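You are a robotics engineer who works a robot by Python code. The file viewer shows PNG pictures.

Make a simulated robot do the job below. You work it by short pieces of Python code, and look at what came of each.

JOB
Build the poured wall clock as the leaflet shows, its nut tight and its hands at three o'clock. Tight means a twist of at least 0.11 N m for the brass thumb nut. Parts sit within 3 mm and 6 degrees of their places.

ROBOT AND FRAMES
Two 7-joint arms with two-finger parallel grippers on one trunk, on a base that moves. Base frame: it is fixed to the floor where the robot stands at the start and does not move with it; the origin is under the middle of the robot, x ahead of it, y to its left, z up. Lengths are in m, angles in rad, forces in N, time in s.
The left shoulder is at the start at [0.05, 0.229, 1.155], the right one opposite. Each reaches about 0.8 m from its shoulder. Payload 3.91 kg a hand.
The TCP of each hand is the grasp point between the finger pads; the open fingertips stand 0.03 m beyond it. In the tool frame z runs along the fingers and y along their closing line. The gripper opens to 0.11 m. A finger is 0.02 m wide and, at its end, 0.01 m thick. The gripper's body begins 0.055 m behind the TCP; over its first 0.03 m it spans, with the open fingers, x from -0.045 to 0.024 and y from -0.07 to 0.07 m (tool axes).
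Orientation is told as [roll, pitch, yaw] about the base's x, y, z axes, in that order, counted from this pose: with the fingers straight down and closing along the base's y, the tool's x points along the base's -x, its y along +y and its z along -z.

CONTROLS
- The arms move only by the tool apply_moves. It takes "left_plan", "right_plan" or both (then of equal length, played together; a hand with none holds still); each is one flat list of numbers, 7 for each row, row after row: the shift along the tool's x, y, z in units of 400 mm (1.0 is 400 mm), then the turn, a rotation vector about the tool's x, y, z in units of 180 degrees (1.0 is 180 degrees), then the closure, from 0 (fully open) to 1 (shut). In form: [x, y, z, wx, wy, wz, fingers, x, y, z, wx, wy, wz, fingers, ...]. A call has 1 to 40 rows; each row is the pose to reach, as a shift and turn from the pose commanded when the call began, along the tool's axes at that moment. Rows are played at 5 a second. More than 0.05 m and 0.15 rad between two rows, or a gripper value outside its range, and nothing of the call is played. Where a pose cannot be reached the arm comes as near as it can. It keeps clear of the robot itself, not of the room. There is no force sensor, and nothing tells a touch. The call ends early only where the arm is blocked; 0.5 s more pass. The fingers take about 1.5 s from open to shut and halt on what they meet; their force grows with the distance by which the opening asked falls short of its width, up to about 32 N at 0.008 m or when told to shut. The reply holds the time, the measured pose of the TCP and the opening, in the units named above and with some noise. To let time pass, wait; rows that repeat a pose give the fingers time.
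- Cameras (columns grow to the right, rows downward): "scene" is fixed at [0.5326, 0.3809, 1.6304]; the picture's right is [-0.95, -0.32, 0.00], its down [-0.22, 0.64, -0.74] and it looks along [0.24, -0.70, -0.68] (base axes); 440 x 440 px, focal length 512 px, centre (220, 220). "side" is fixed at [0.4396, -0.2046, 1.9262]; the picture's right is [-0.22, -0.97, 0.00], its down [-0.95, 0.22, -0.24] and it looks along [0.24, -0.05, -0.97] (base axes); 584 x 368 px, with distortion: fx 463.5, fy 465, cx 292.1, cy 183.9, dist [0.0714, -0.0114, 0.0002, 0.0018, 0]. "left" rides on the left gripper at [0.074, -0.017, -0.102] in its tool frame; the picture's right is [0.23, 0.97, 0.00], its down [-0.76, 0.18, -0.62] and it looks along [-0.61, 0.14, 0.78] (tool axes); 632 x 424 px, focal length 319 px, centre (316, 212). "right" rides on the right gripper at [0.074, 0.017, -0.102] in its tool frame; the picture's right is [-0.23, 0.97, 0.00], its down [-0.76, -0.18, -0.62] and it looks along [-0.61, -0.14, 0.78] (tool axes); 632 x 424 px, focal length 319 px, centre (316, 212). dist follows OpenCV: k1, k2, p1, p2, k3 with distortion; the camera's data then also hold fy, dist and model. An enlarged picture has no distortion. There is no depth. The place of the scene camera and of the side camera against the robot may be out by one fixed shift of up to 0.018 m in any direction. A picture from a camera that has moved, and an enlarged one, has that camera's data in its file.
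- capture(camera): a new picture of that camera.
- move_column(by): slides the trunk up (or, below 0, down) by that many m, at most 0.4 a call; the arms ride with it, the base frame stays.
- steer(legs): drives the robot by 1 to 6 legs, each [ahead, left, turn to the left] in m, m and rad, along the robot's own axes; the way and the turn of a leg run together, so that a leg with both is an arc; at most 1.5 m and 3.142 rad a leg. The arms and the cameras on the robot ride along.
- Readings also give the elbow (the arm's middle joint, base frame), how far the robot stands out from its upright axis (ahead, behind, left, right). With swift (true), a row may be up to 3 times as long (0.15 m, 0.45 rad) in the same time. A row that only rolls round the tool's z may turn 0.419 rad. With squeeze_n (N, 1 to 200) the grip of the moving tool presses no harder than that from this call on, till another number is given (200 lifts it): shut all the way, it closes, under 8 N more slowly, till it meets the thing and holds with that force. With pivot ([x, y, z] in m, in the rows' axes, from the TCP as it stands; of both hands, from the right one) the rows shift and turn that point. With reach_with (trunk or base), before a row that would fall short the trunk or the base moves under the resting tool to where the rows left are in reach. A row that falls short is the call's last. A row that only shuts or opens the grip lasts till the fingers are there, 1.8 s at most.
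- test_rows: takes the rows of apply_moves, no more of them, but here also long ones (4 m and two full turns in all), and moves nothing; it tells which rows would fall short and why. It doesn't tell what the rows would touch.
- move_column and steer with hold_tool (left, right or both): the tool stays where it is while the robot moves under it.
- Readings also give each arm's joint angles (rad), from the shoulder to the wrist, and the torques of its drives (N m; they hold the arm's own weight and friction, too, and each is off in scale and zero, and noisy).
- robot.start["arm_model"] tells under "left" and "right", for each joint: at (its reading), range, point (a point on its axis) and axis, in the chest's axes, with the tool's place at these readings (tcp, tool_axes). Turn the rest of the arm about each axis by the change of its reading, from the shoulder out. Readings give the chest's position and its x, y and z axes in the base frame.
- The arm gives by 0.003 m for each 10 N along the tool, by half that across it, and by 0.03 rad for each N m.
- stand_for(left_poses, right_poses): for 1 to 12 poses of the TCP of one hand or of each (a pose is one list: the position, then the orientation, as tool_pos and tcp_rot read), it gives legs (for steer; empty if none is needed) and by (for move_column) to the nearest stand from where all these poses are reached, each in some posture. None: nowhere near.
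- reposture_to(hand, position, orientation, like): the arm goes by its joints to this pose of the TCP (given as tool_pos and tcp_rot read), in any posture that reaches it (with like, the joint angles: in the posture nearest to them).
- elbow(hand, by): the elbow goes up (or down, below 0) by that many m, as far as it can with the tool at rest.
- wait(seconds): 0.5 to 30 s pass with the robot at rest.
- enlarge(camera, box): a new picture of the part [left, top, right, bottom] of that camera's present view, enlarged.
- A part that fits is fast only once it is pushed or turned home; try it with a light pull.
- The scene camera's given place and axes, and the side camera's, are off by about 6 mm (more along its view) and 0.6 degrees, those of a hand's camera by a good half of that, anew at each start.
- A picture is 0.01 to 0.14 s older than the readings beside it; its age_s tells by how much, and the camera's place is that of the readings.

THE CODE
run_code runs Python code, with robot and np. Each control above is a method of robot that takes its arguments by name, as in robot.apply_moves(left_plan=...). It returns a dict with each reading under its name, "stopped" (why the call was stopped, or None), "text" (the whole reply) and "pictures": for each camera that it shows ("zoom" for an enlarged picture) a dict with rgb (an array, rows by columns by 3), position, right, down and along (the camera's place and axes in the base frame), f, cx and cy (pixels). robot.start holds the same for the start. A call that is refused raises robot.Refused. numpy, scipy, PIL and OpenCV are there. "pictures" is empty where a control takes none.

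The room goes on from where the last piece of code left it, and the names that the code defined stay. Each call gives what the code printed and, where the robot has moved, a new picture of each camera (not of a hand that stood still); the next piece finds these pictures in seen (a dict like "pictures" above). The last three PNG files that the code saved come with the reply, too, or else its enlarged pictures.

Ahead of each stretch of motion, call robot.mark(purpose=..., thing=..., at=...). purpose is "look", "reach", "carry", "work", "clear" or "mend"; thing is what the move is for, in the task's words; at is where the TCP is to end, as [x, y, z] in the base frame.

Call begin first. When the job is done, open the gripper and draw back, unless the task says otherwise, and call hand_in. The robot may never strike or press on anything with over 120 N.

Request:
begin()

```text
The code runs in /workdir/runs/start0.
time: 0.0
left_tool_pos: [0.4136, -0.0367, 1.1861]
left_tcp_rot: [0.001, -0.001, -0.001]
left_grip_width: 0.11
left_joint angles: [2.087, 0.099, -1.532, 1.34, -1.082, 1.765, -1.841]
left_joint torques: [11.06, 3.74, 5.23, -4.48, 0.06, 0.24, -0.15]
left_elbow: [0.3212, 0.2402, 1.3065]
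right_tool_pos: [0.2649, -0.4007, 1.1341]
right_tcp_rot: [-0.001, 0.002, 0.0]
right_grip_width: 0.1102
right_joint angles: [0.784, 1.794, -0.251, 2.161, -1.115, 1.915, -2.585]
right_joint torques: [2.37, 7.49, 3.6, -1.81, 0.16, -0.01, 0.06]
right_elbow: [0.0172, -0.5296, 1.2118]
trunk travel left (down, up): [-0.375, 0.128]
robot x, y, heading: [0.0017, 0.0035, 0.003]
stands out: [0.46, 0.295, 0.297, 0.6]
chest position: [-0.0002, 0.0001, 1.156]
chest axes: [[1.0, 0.0, 0.0], [0.0, 1.0, 0.0], [0.0, 0.0, 1.0]]
at 0 s; pictures: scene, right, left, side
```

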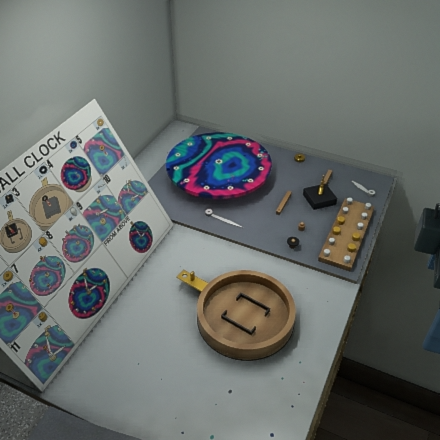

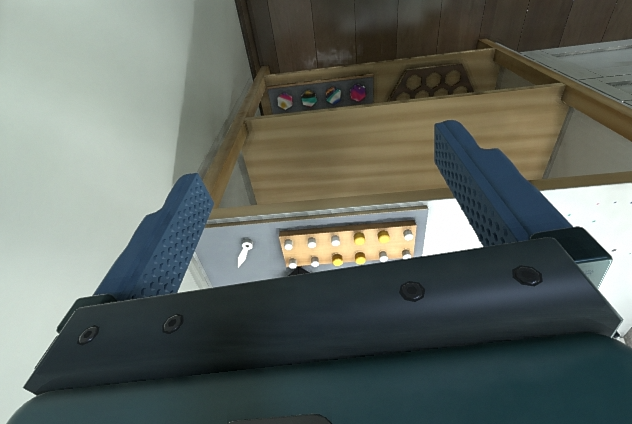

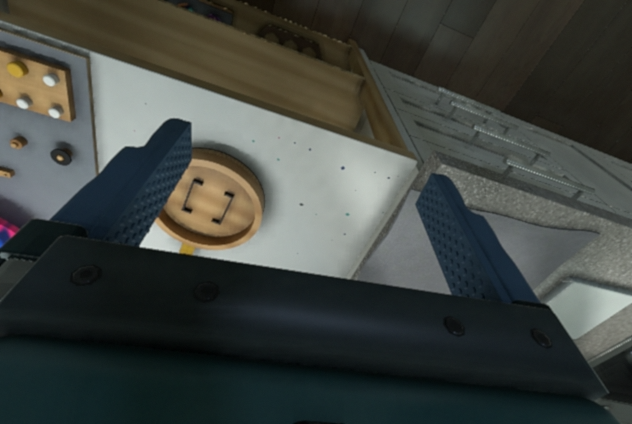

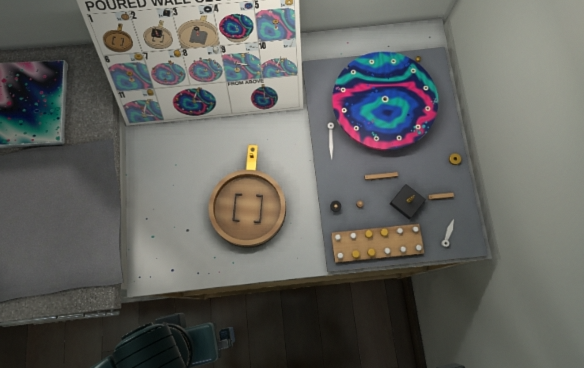

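```python
from PIL import Image
import cv2
def zoom(cam,box,name=None):
    r=robot.enlarge(camera=cam,box=box)
    p=r['pictures']['zoom']
    if name: Image.fromarray(p['rgb']).save(name)
    return p
p=zoom('side',[80,0,310,130],'a.png')
print({k:v for k,v in p.items() if k!='rgb'},p['rgb'].shape)
p=zoom('scene',[0,90,180,400],'b.png')
print(robot.start.keys())
print(robot.start['arm_model'])
for c in seen: print(c,{k:v for k,v in seen[c].items() if k!='rgb'})
```

```text
{'position': array([ 0.4396, -0.2046,  1.9262]), 'right': array([-0.2228, -0.9749,  0.    ]), 'down': array([-0.9457,  0.2161, -0.2426]), 'along': array([ 0.2365, -0.054 , -0.9701]), 'f': 1190.5, 'cx': 538.0, 'cy': 469.2, 'age_s': 0.049} (372, 584, 3)
dict_keys(['stopped', 'text', 'time', 'left_tool_pos', 'left_tcp_rot', 'left_grip_width', 'left_joint angles', 'left_joint torques', 'left_elbow', 'right_tool_pos', 'right_tcp_rot', 'right_grip_width', 'right_joint angles', 'right_joint torques', 'right_elbow', 'trunk travel left (down, up)', 'robot x, y, heading', 'stands out', 'chest position', 'chest axes', 'pictures', 'arm_model'])
{'left': {'at': [2.08811, 0.09879, -1.53292, 1.34024, -1.08245, 1.76366, -1.8415], 'range': [[-1.15192, 2.96706], [-0.40143, 2.56563], [-2.56563, 2.56563], [0.03491, 2.51327], [-2.86234, 2.86234], [-2.00713, 2.00713], [-3.00197, 3.00197]], 'point': [[0.05, 0.1646, 0.0], [0.05, 0.229, 0.0], [0.1304, 0.2382, 0.0458], [0.3195, 0.2397, 0.1542], [0.3612, 0.1554, 0.1818], [0.4149, -0.0375, 0.221], [0.4149, -0.0375, 0.166]], 'axis': [[0.0, -1.0, 0.0], [-0.4946, 0.0, 0.8691], [-0.8649, -0.0987, -0.4922], [0.4975, -0.0377, -0.8667], [-0.2629, 0.9455, -0.192], [0.9634, 0.2679, 0.0001], [-0.0001, 0.0003, 1.0]], 'slides': [False, False, False, False, False, False, False], 'tcp': [0.4149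, -0.0375, 0.031], 'tool_axes': [[-1.0, -0.0005, -0.0001], [-0.0005, 1.0, -0.0003], [0.0001, -0.0003, -1.0]]}, 'right': {'at': [0.78278, 1.79333, -0.25203, 2.16072, -1.11509, 1.91532, -2.58536], 'range': [[-1.15192, 2.96706], [-0.40143, 2.56563], [-2.56563, 2.56563], [0.03491, 2.51327], [-2.86234, 2.86234], [-2.00713, 2.00713], [-3.00197, 3.00197]], 'point': [[0.05, -0.1646, 0.0], [0.05, -0.229, 0.0], [0.0355, -0.3197, 0.0146], [0.0189, -0.5325, 0.0587], [0.1026, -0.5016, 0.0994], [0.2657, -0.4002, 0.1682], [0.2657, -0.4002, 0.1132]], 'axis': [[0.0, -1.0, 0.0], [-0.7089, 0.0, -0.7053], [-0.1557, -0.9753, 0.1565], [-0.4894, 0.2137, 0.8455], [0.7996, 0.4969, 0.3372], [-0.5279, 0.8493, 0.0002], [-0.0007, -0.0002, -1.0]], 'slides': [False, False, False, False, False, False, False], 'tcp': [0.2656, -0.4002, -0.0218], 'tool_axes': [[-1.0, 0.0002, 0.0007], [0.0002, 1.0, -0.0002], [-0.0007, -0.0002, -1.0]]}}
scene {'position': array([0.5326, 0.3809, 1.6304]), 'right': array([-0.9464, -0.3231,  0.    ]), 'down': array([-0.2188,  0.6409, -0.7358]), 'along': array([ 0.2377, -0.6963, -0.6772]), 'f': 512.4, 'cx': 220.0, 'cy': 220.0, 'age_s': 0.051}
right {'position': array([ 0.1921, -0.3836,  1.2356]), 'right': array([ 0.2268,  0.9739, -0.001 ]), 'down': array([ 0.7632, -0.177 ,  0.6214]), 'along': array([ 0.6051, -0.1416, -0.7834]), 'f': 319.4, 'cx': 316.0, 'cy': 212.0, 'age_s': 0.037}
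left {'position': array([ 0.3401, -0.0557,  1.2882]), 'right': array([-0.2278,  0.9737, -0.0018]), 'down': array([0.7616, 0.1793, 0.6227]), 'along': array([ 0.6066,  0.1405, -0.7825]), 'f': 319.4, 'cx': 316.0, 'cy': 212.0, 'age_s': 0.022}
side {'position': array([ 0.4396, -0.2046,  1.9262]), 'right': array([-0.2228, -0.9749,  0.    ]), 'down': array([-0.9457,  0.2161, -0.2426]), 'along': array([ 0.2365, -0.054 , -0.9701]), 'f': 463.5, 'cx': 292.1, 'cy': 183.9, 'fy': 465.0, 'dist': array([ 0.0714, -0.0114,  0.0002,  0.0018,  0.    ]), 'model': 'radial', 'age_s': 0.049}
at 0 s; pictures: a.png, b.png
```

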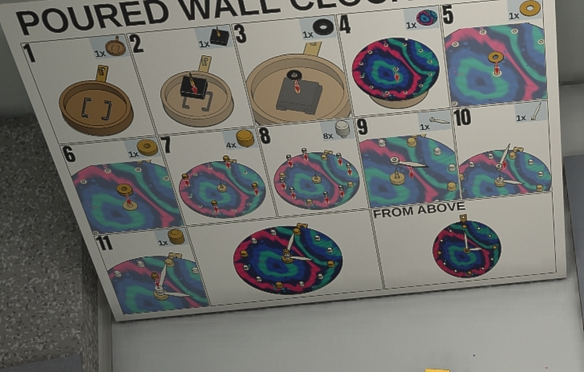

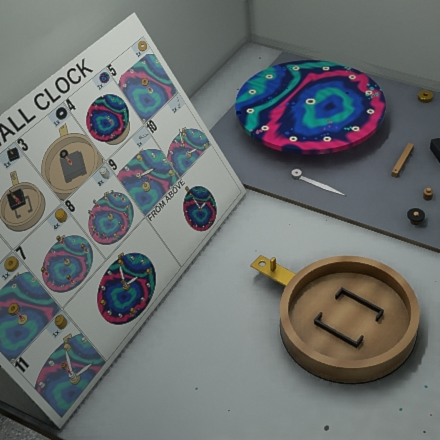

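```python
def big(p,name,s=2):
    im=Image.fromarray(p['rgb']); im=im.resize((im.width*s,im.height*s),Image.LANCZOS); im.save(name)
big(zoom('side',[85,5,183,66]),'a.png')
big(zoom('side',[170,0,268,61]),'b.png')
big(zoom('side',[210,0,308,61]),'c.png')
```

```text
at 0 s; pictures: a.png, b.png, c.png
```

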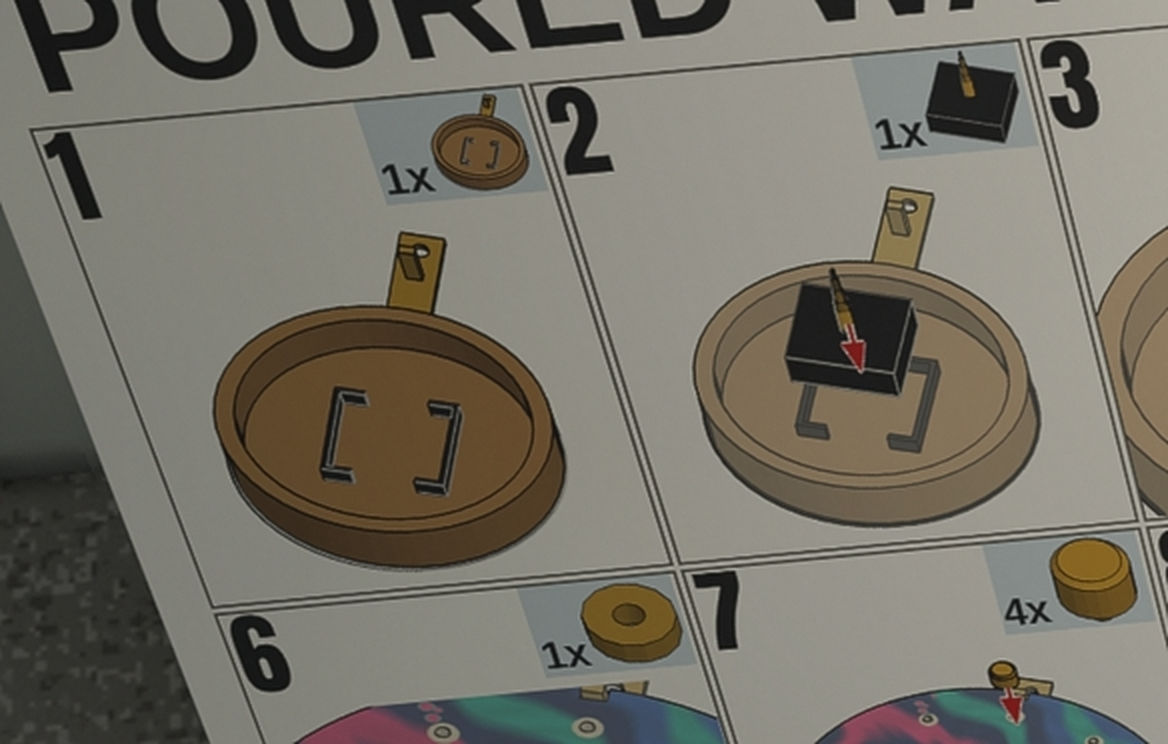

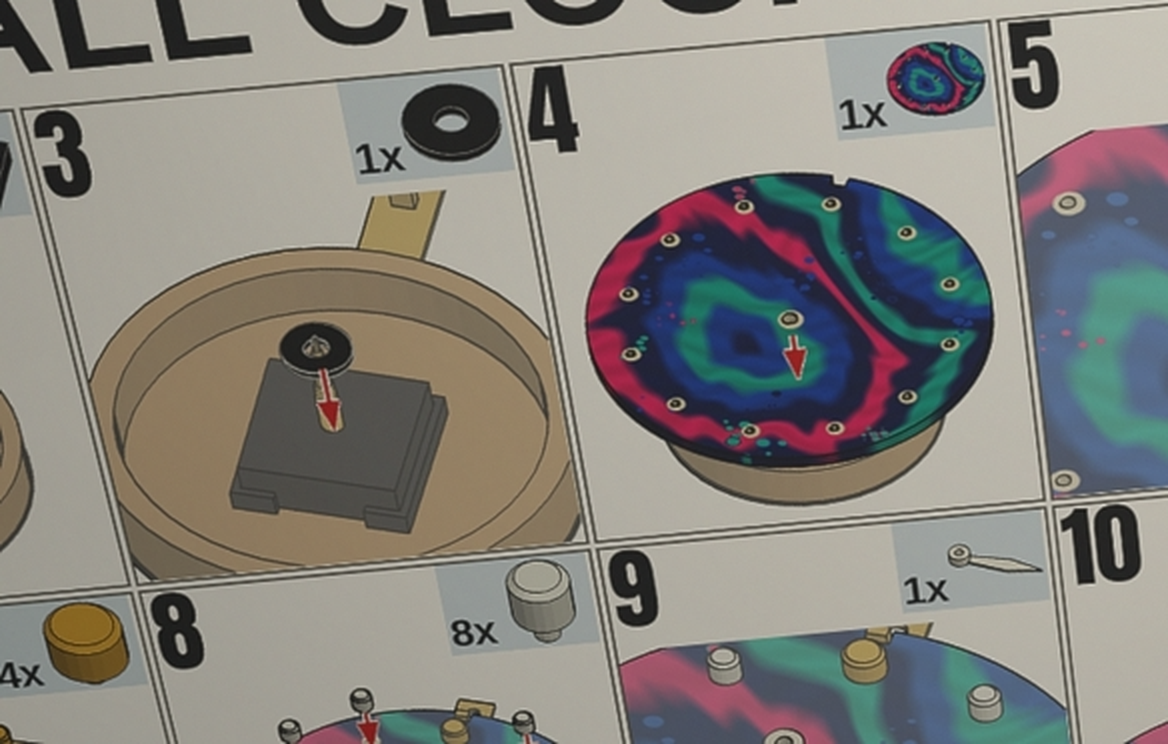

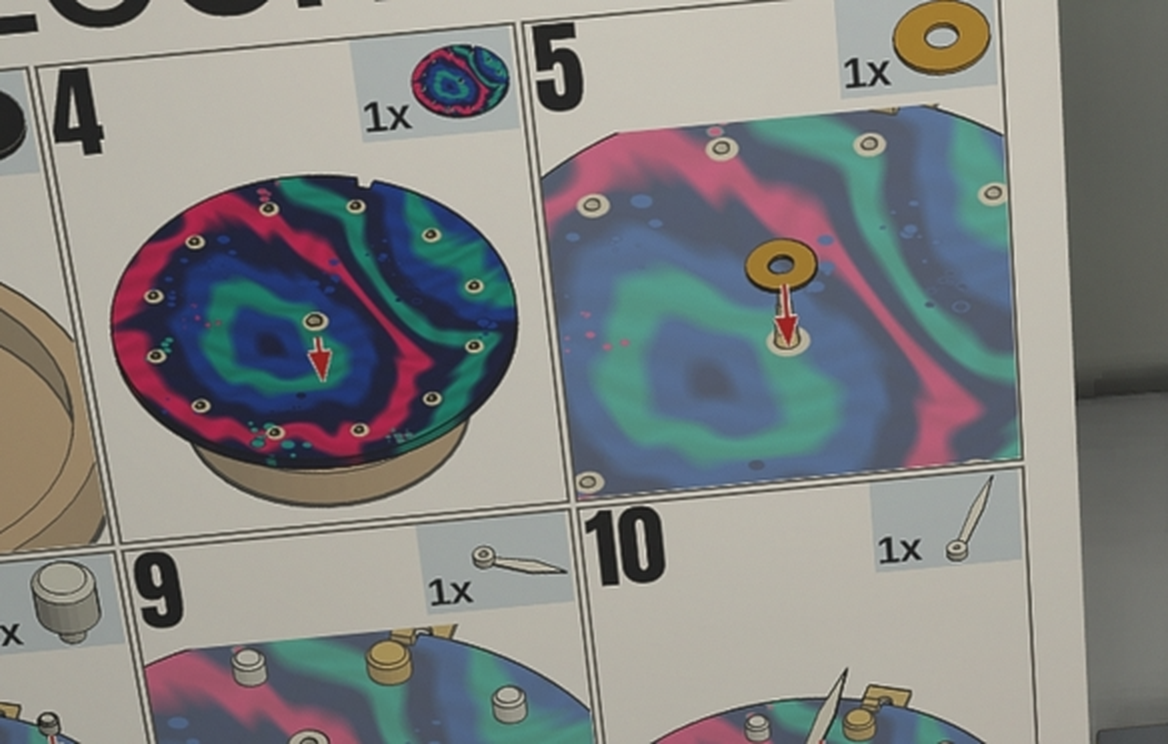

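```python
big(zoom('side',[100,45,198,106]),'a.png')
big(zoom('side',[195,35,293,96]),'b.png')
big(zoom('side',[112,70,230,130]),'c.png')
```

```text
at 0 s; pictures: a.png, b.png, c.png
```

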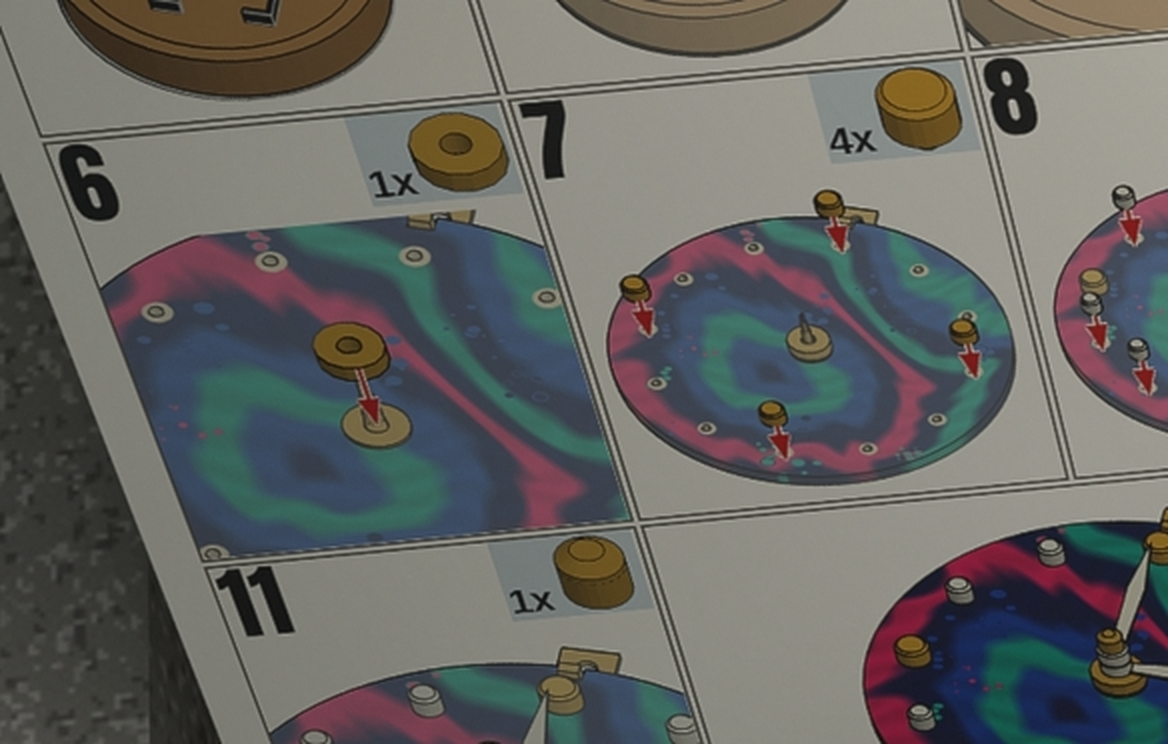

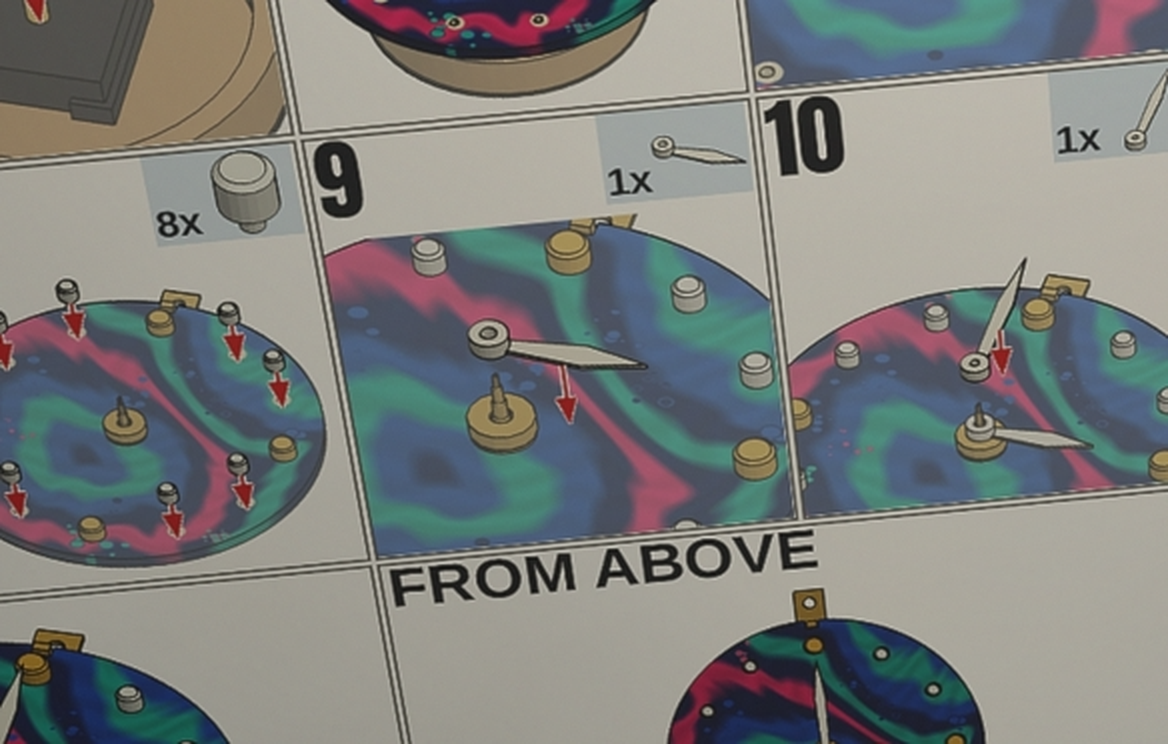

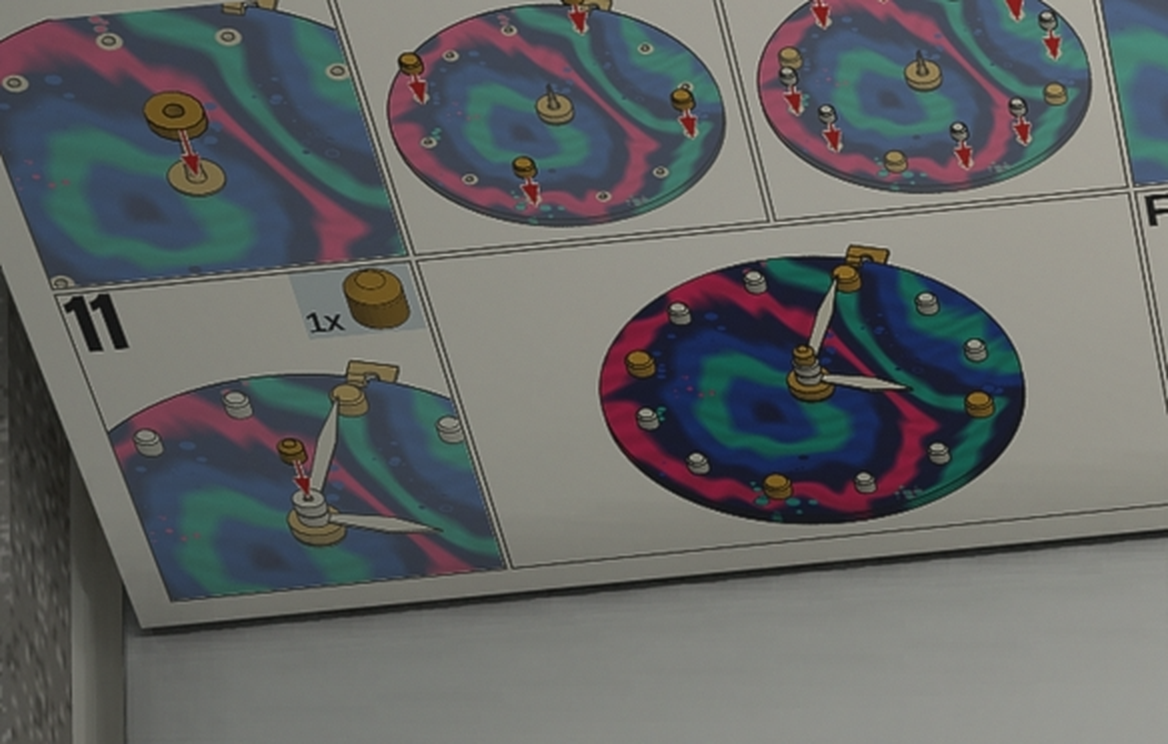

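```python
big(zoom('side',[215,70,313,131]),'a.png')
big(zoom('side',[310,40,480,170]),'b.png')
big(zoom('side',[315,145,485,275]),'c.png')
```

```text
at 0 s; pictures: a.png, b.png, c.png
```

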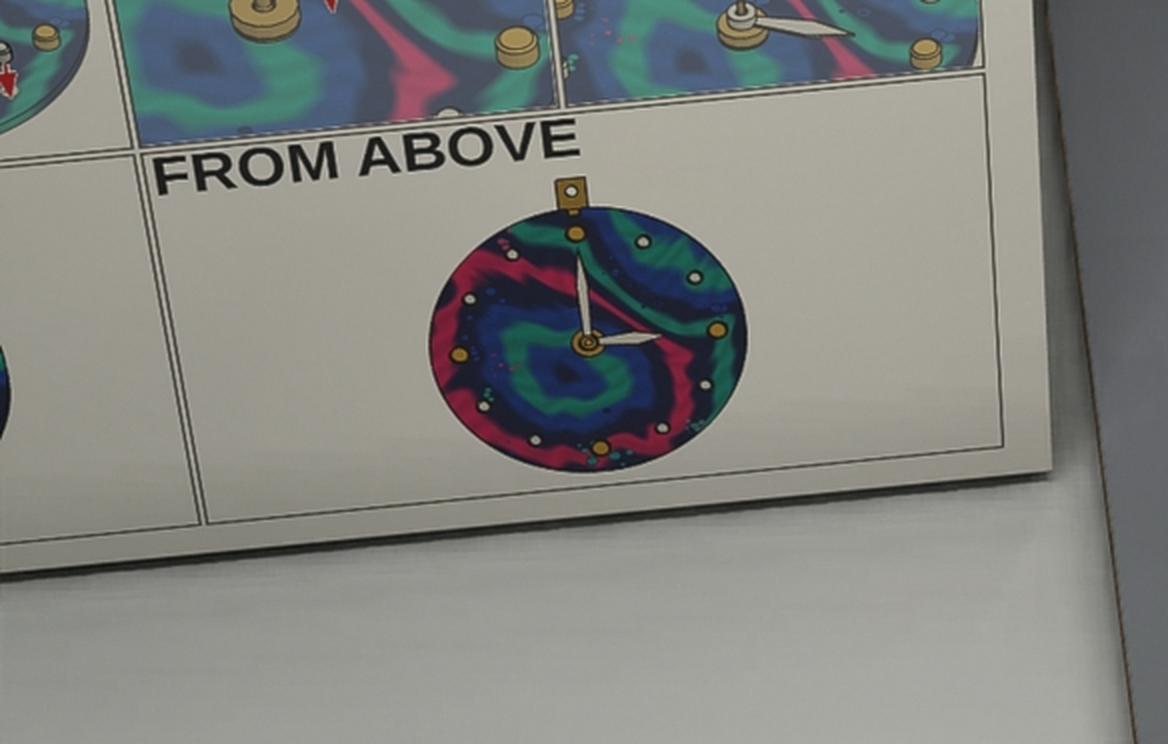

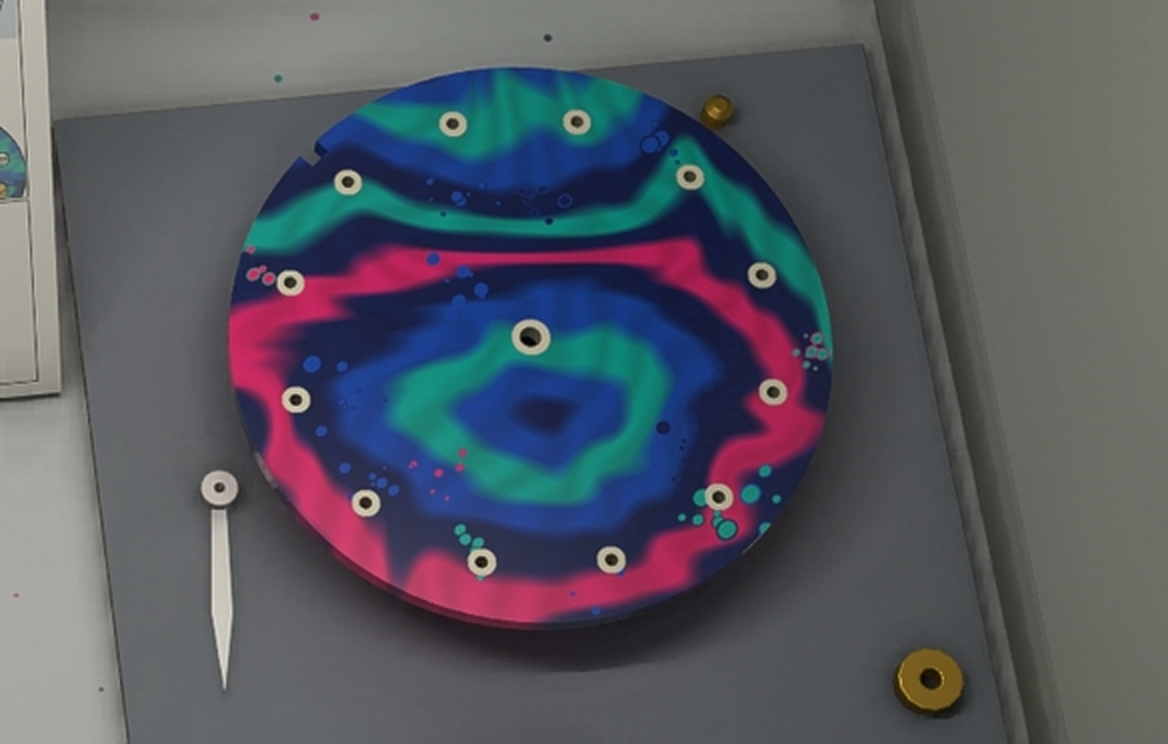

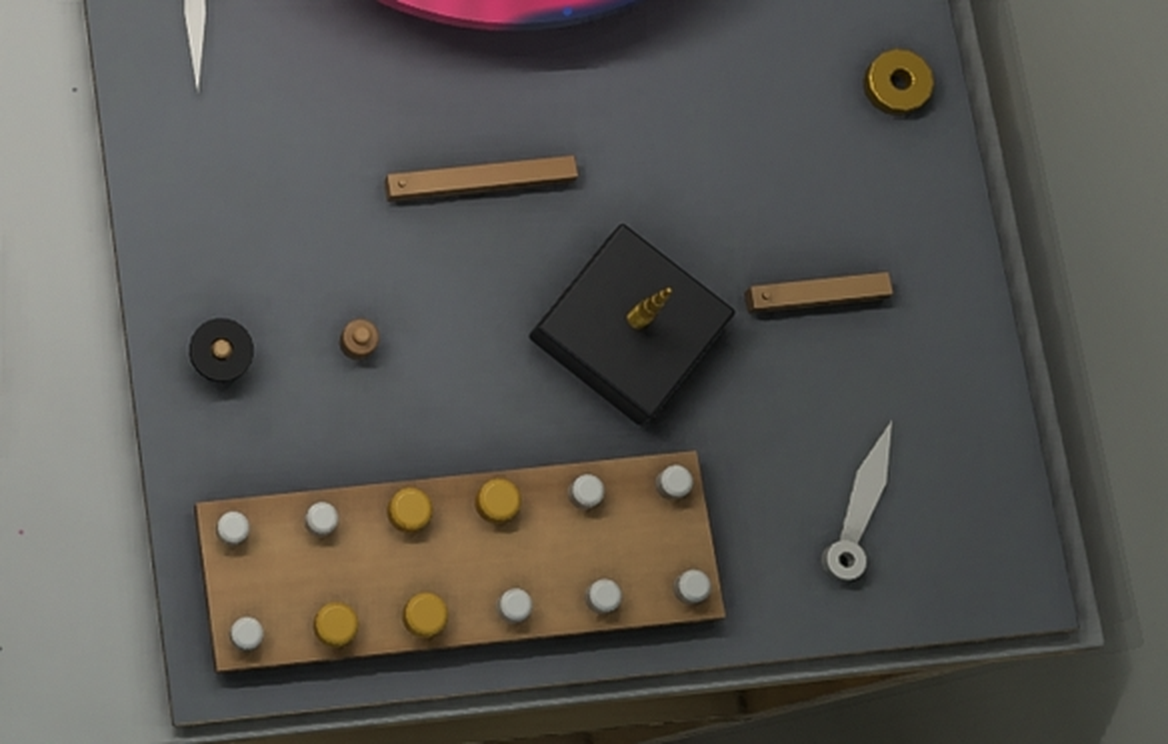

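```python
big(zoom('scene',[160,120,280,240]),'a.png')
big(zoom('scene',[270,140,390,260]),'b.png')
big(zoom('scene',[170,245,310,385]),'c.png')
```

```text
at 0 s; pictures: a.png, b.png, c.png
```

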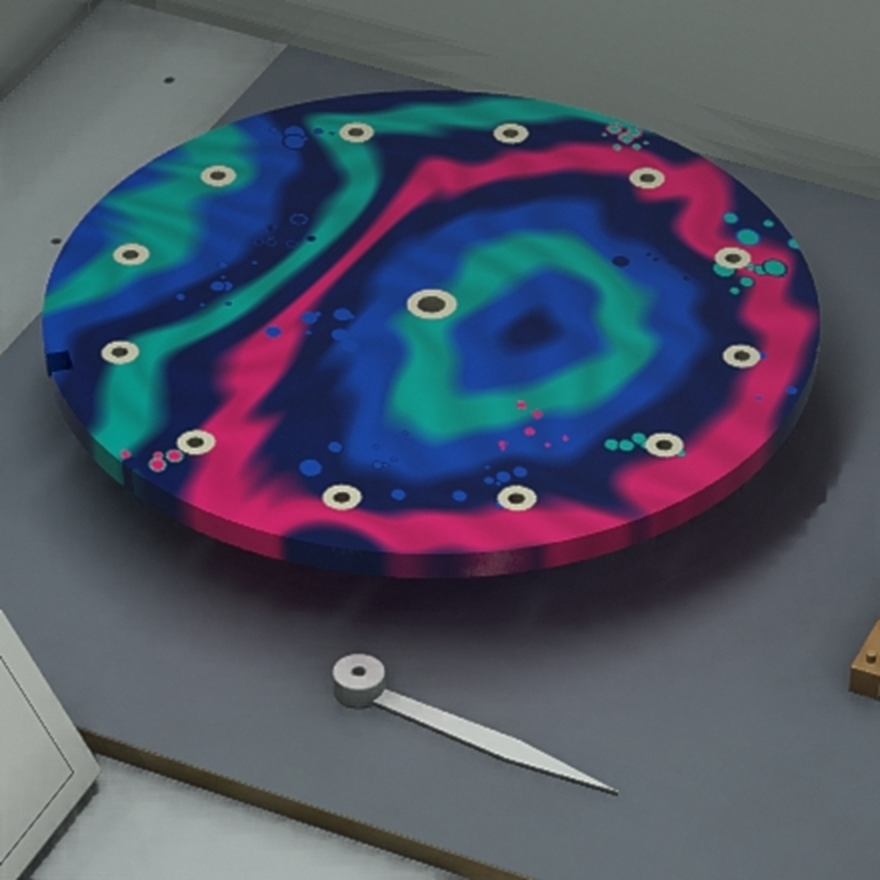

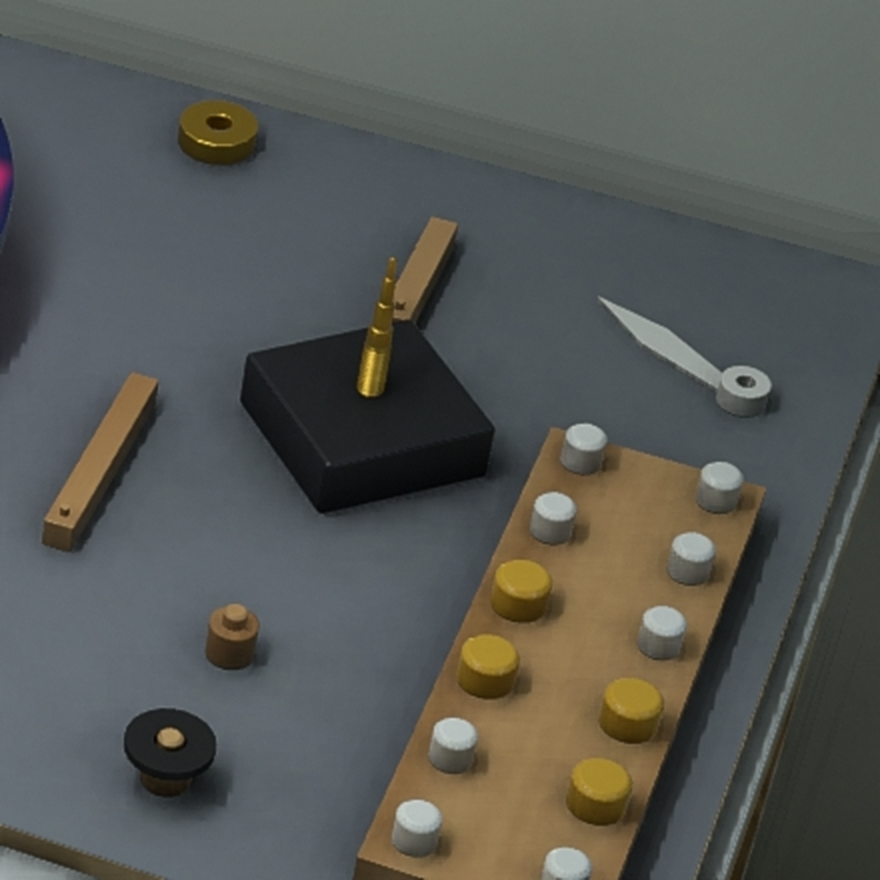

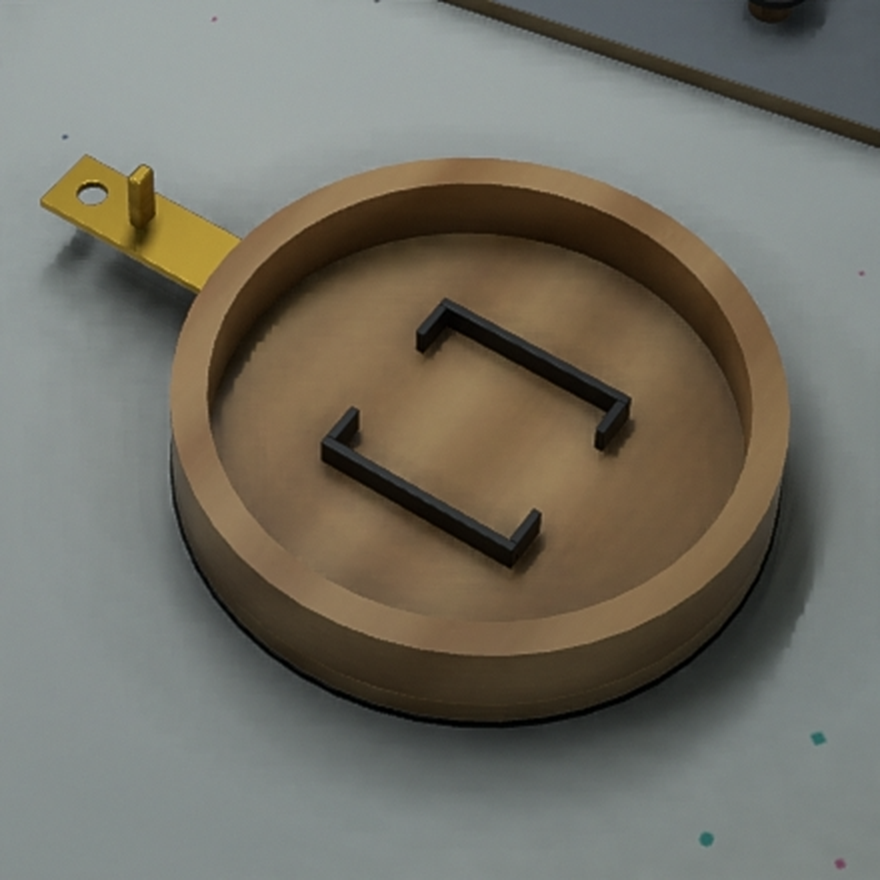

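```python
big(zoom('scene',[280,140,320,180]),'a.png')
big(zoom('side',[425,138,485,178]),'b.png')
big(zoom('side',[385,40,455,85]),'c.png')
```

```text
at 0 s; pictures: a.png, b.png, c.png
```

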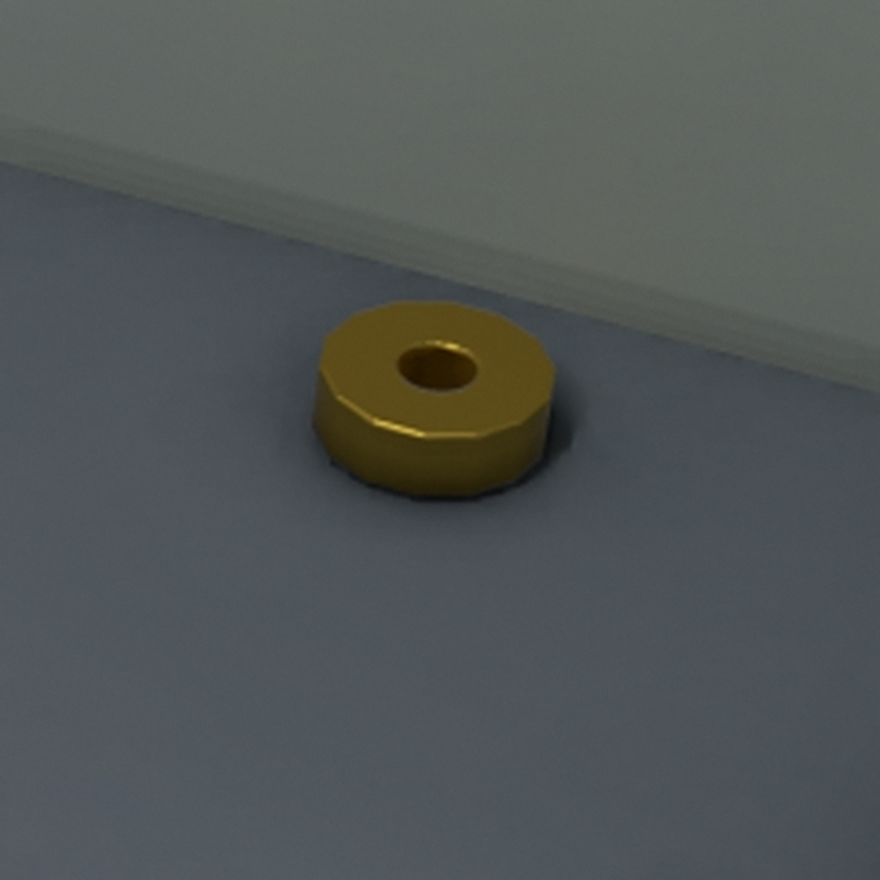

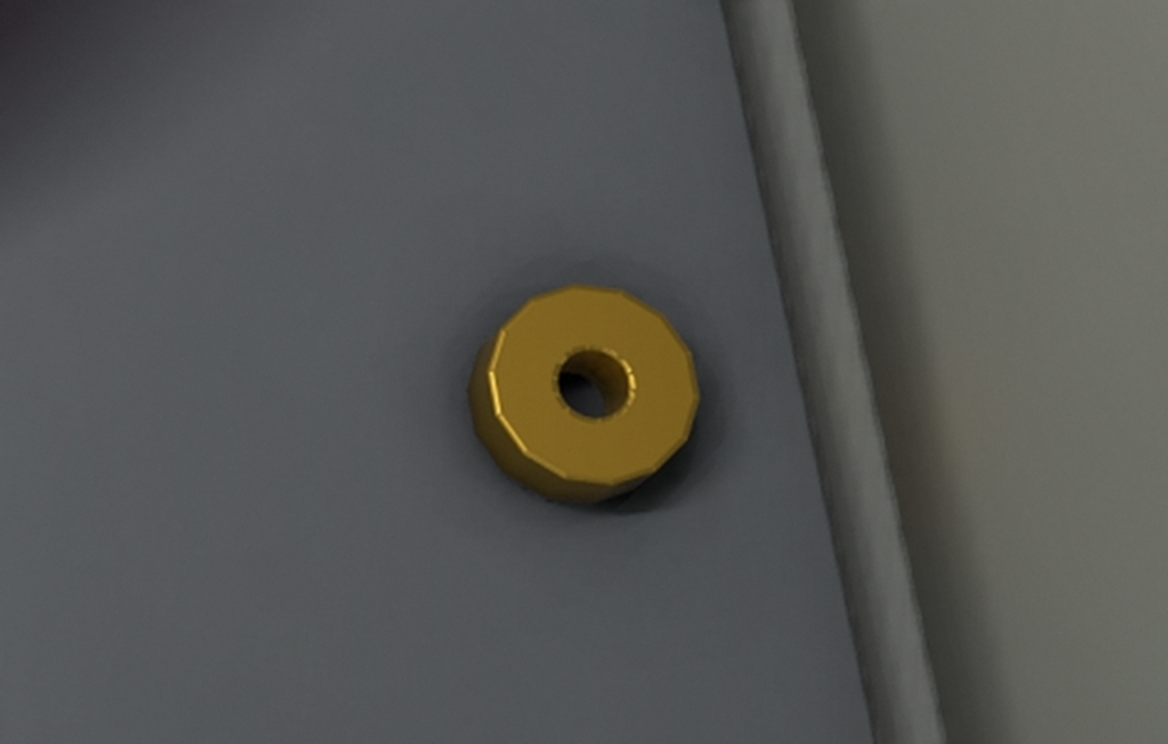

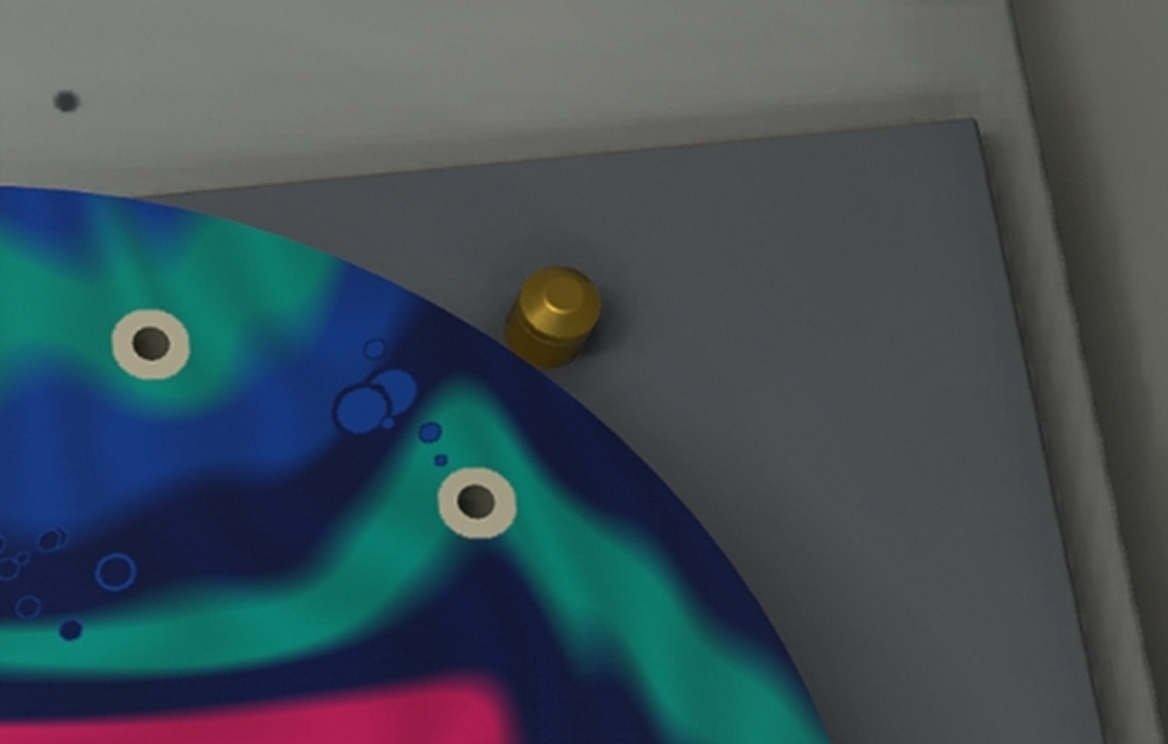

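```python
big(zoom('side',[0,0,584,368]),'a.png')
big(zoom('left',[0,20,300,280]),'b.png')
big(zoom('right',[180,170,460,300]),'c.png')
```

```text
at 0 s; pictures: a.png, b.png, c.png
```

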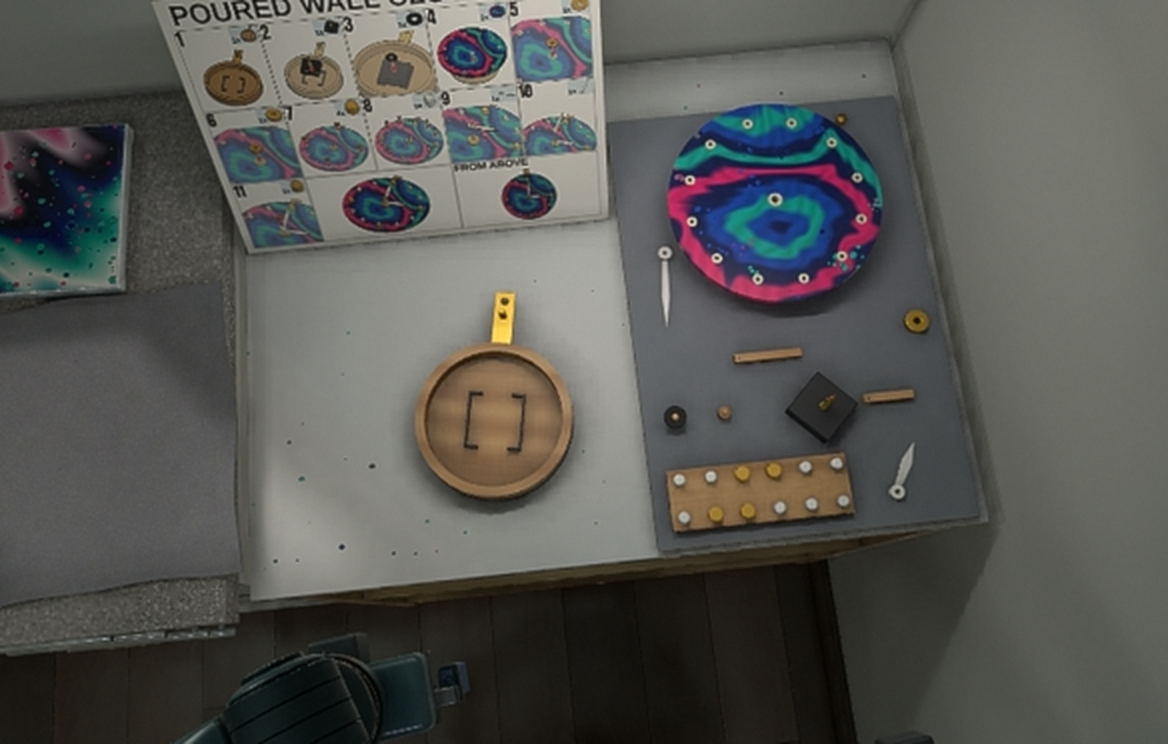

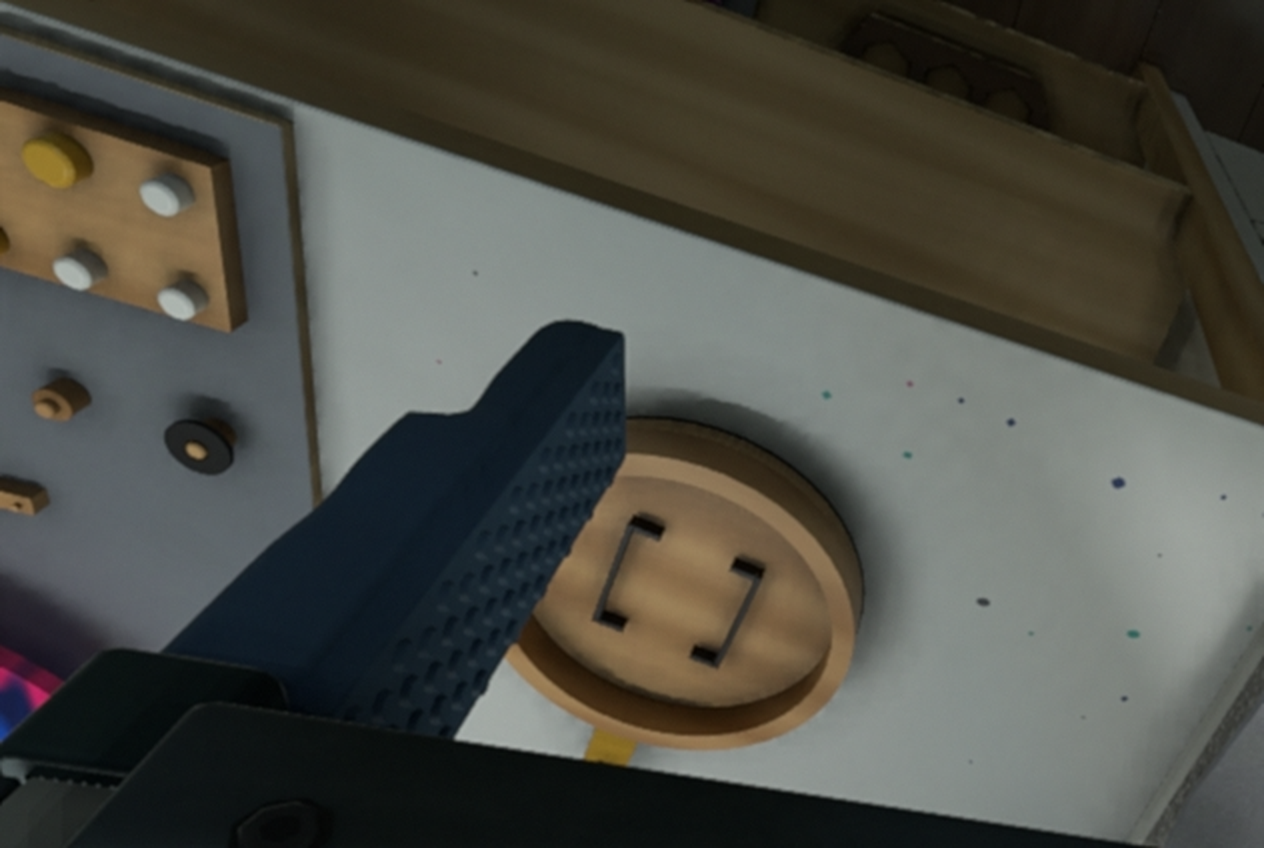

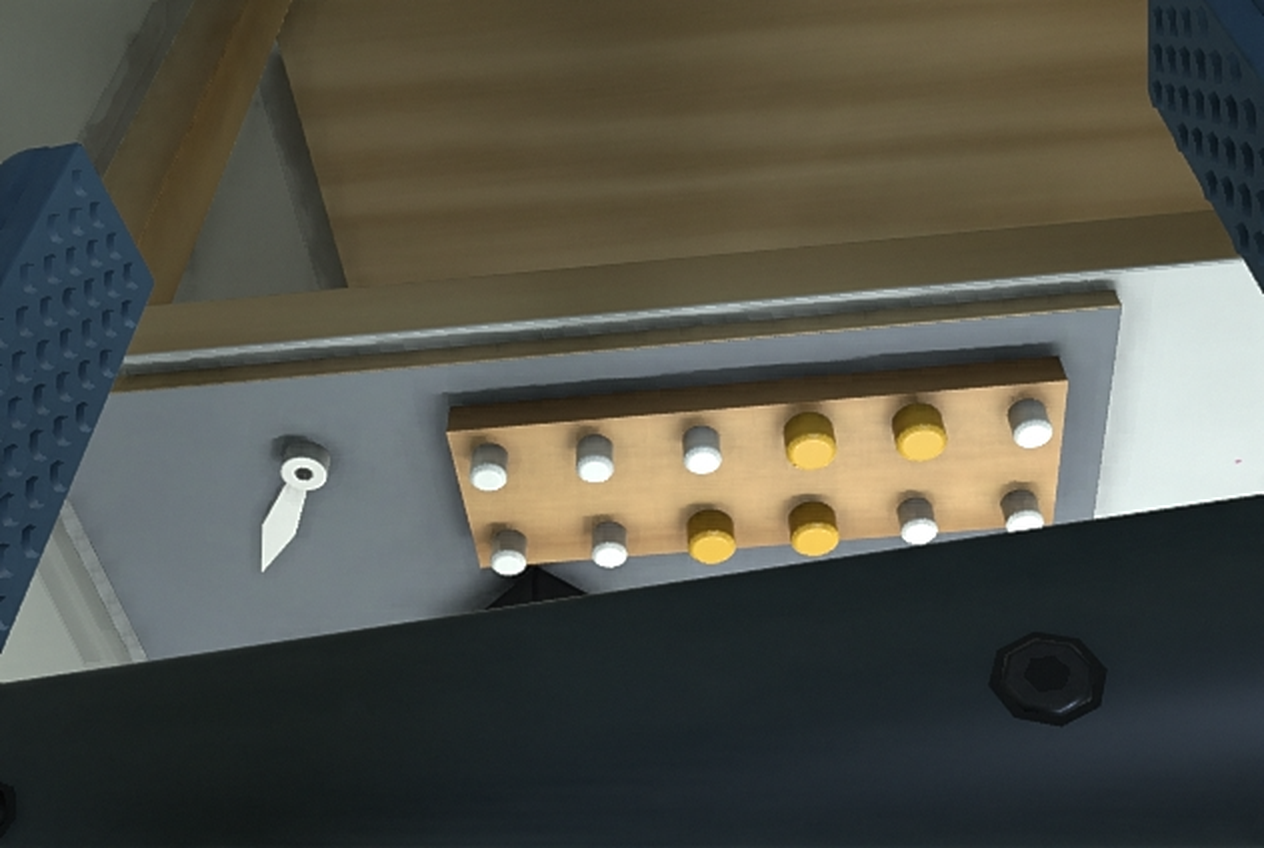

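```python
from scipy.spatial.transform import Rotation as Rot
from scipy.optimize import least_squares
np.set_printoptions(precision=4,suppress=True,linewidth=160)
def ray(p,u,v):
    d=p['along']+p['right']*(u-p['cx'])/p['f']+p['down']*(v-p['cy'])/p['f']
    return np.array(p['position']),d/np.linalg.norm(d)
def tri(rs):
    A=np.zeros((3,3));b=np.zeros(3)
    for o,d in rs:
        M=np.eye(3)-np.outer(d,d);A+=M;b+=M@o
    x=np.linalg.solve(A,b)
    return x,[round(float(np.linalg.norm(np.cross(x-o,d))),4) for o,d in rs]
def onz(p,u,v,z):
    o,d=ray(p,u,v);return o+d*(z-o[2])/d[2]
def proj(p,X):
    X=np.asarray(X,float);d=X-p['position']
    return np.stack([p['cx']+p['f']*(d@p['right'])/(d@p['along']),p['cy']+p['f']*(d@p['down'])/(d@p['along'])],-1)
Z={}
Z['sd_dial']=zoom('side',[310,40,480,170]);Z['sd_parts']=zoom('side',[315,145,485,275])
Z['sc_dial']=zoom('scene',[160,120,280,240]);Z['sc_parts']=zoom('scene',[270,140,390,260]);Z['sc_case']=zoom('scene',[170,245,310,385])
Z['sd_case']=zoom('side',[190,135,310,255])
Z['l0']=zoom('left',[0,20,300,280]);Z['r0']=zoom('right',[180,170,460,300])
def T(*obs):
    return tri([ray(Z[n],u/2,v/2) for n,u,v in obs])
print('dial c',T(('sd_dial',531,337),('sc_dial',431,304)))
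print('dial 12',T(('sd_dial',348,182),('sc_dial',120,352)))
print('dial 6',T(('sd_dial',718,496),('sc_dial',732,258)))
print('min hub',T(('sd_dial',219,487),('sc_dial',358,671)))
print('min tip',T(('sd_dial',225,690),('sc_dial',618,793)))
print('nut',T(('sd_parts',900,79),('sc_parts',219,122)))
print('spindle tip',T(('sd_parts',669,290),('sc_parts',392,259)))
print('mv corner',T(('sd_parts',622,226),('sc_parts',247,355)))
print('mv corner',T(('sd_parts',539,329),('sc_parts',328,464)))
print('rubber post',T(('sd_parts',222,349),('sc_parts',171,737)),T(('sd_parts',222,349),('sc_parts',171,737),('l0',196,451)),T(('sd_parts',222,349),('l0',196,451)))
print('hour hub',T(('sd_parts',846,560),('sc_parts',745,381)),T(('sd_parts',846,560),('sc_parts',745,381),('r0',303,473)))
print('peg',T(('sd_parts',233,526),('sc_parts',417,816)),T(('l0',179,301),('r0',1023,519)))
print('peg',T(('l0',162,196),('r0',1031,430)))
big(Z['sd_case'],'a.png')
```

```text
dial c (array([ 0.8339, -0.5112,  0.9401]), [0.0065, 0.0065])
dial 12 (array([ 0.9155, -0.4572,  0.9401]), [0.0063, 0.0063])
dial 6 (array([ 0.7524, -0.5644,  0.9405]), [0.0064, 0.0064])
min hub (array([ 0.812 , -0.3807,  0.905 ]), [0.006, 0.006])
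min tip (array([ 0.7288, -0.3634,  0.8981]), [0.005, 0.005])
nut (array([ 0.6704, -0.6372,  0.9062]), [0.0069, 0.0069])
spindle tip (array([ 0.5978, -0.5041,  0.9654]), [0.0061, 0.0061])
mv corner (array([ 0.635 , -0.5089,  0.9159]), [0.0068, 0.0068])
mv corner (array([ 0.6023, -0.4658,  0.9172]), [0.0066, 0.0066])
rubber post (array([ 0.6217, -0.345 ,  0.9136]), [0.0057, 0.0057]) (array([ 0.6221, -0.3443,  0.9114]), [0.0058, 0.0061, 0.0029]) (array([ 0.6186, -0.3426,  0.9116]), [0.0033, 0.0033])
hour hub (array([ 0.4913, -0.5588,  0.9056]), [0.0068, 0.0068]) (array([ 0.4908, -0.5589,  0.9026]), [0.0062, 0.0079, 0.0033])
peg (array([ 0.5535, -0.3317,  0.9191]), [0.0057, 0.0057]) (array([ 0.5555, -0.3321,  0.9087]), [0.0005, 0.0005])
peg (array([ 0.5157, -0.3276,  0.9091]), [0.0004, 0.0004])
at 0 s; pictures: a.png
```

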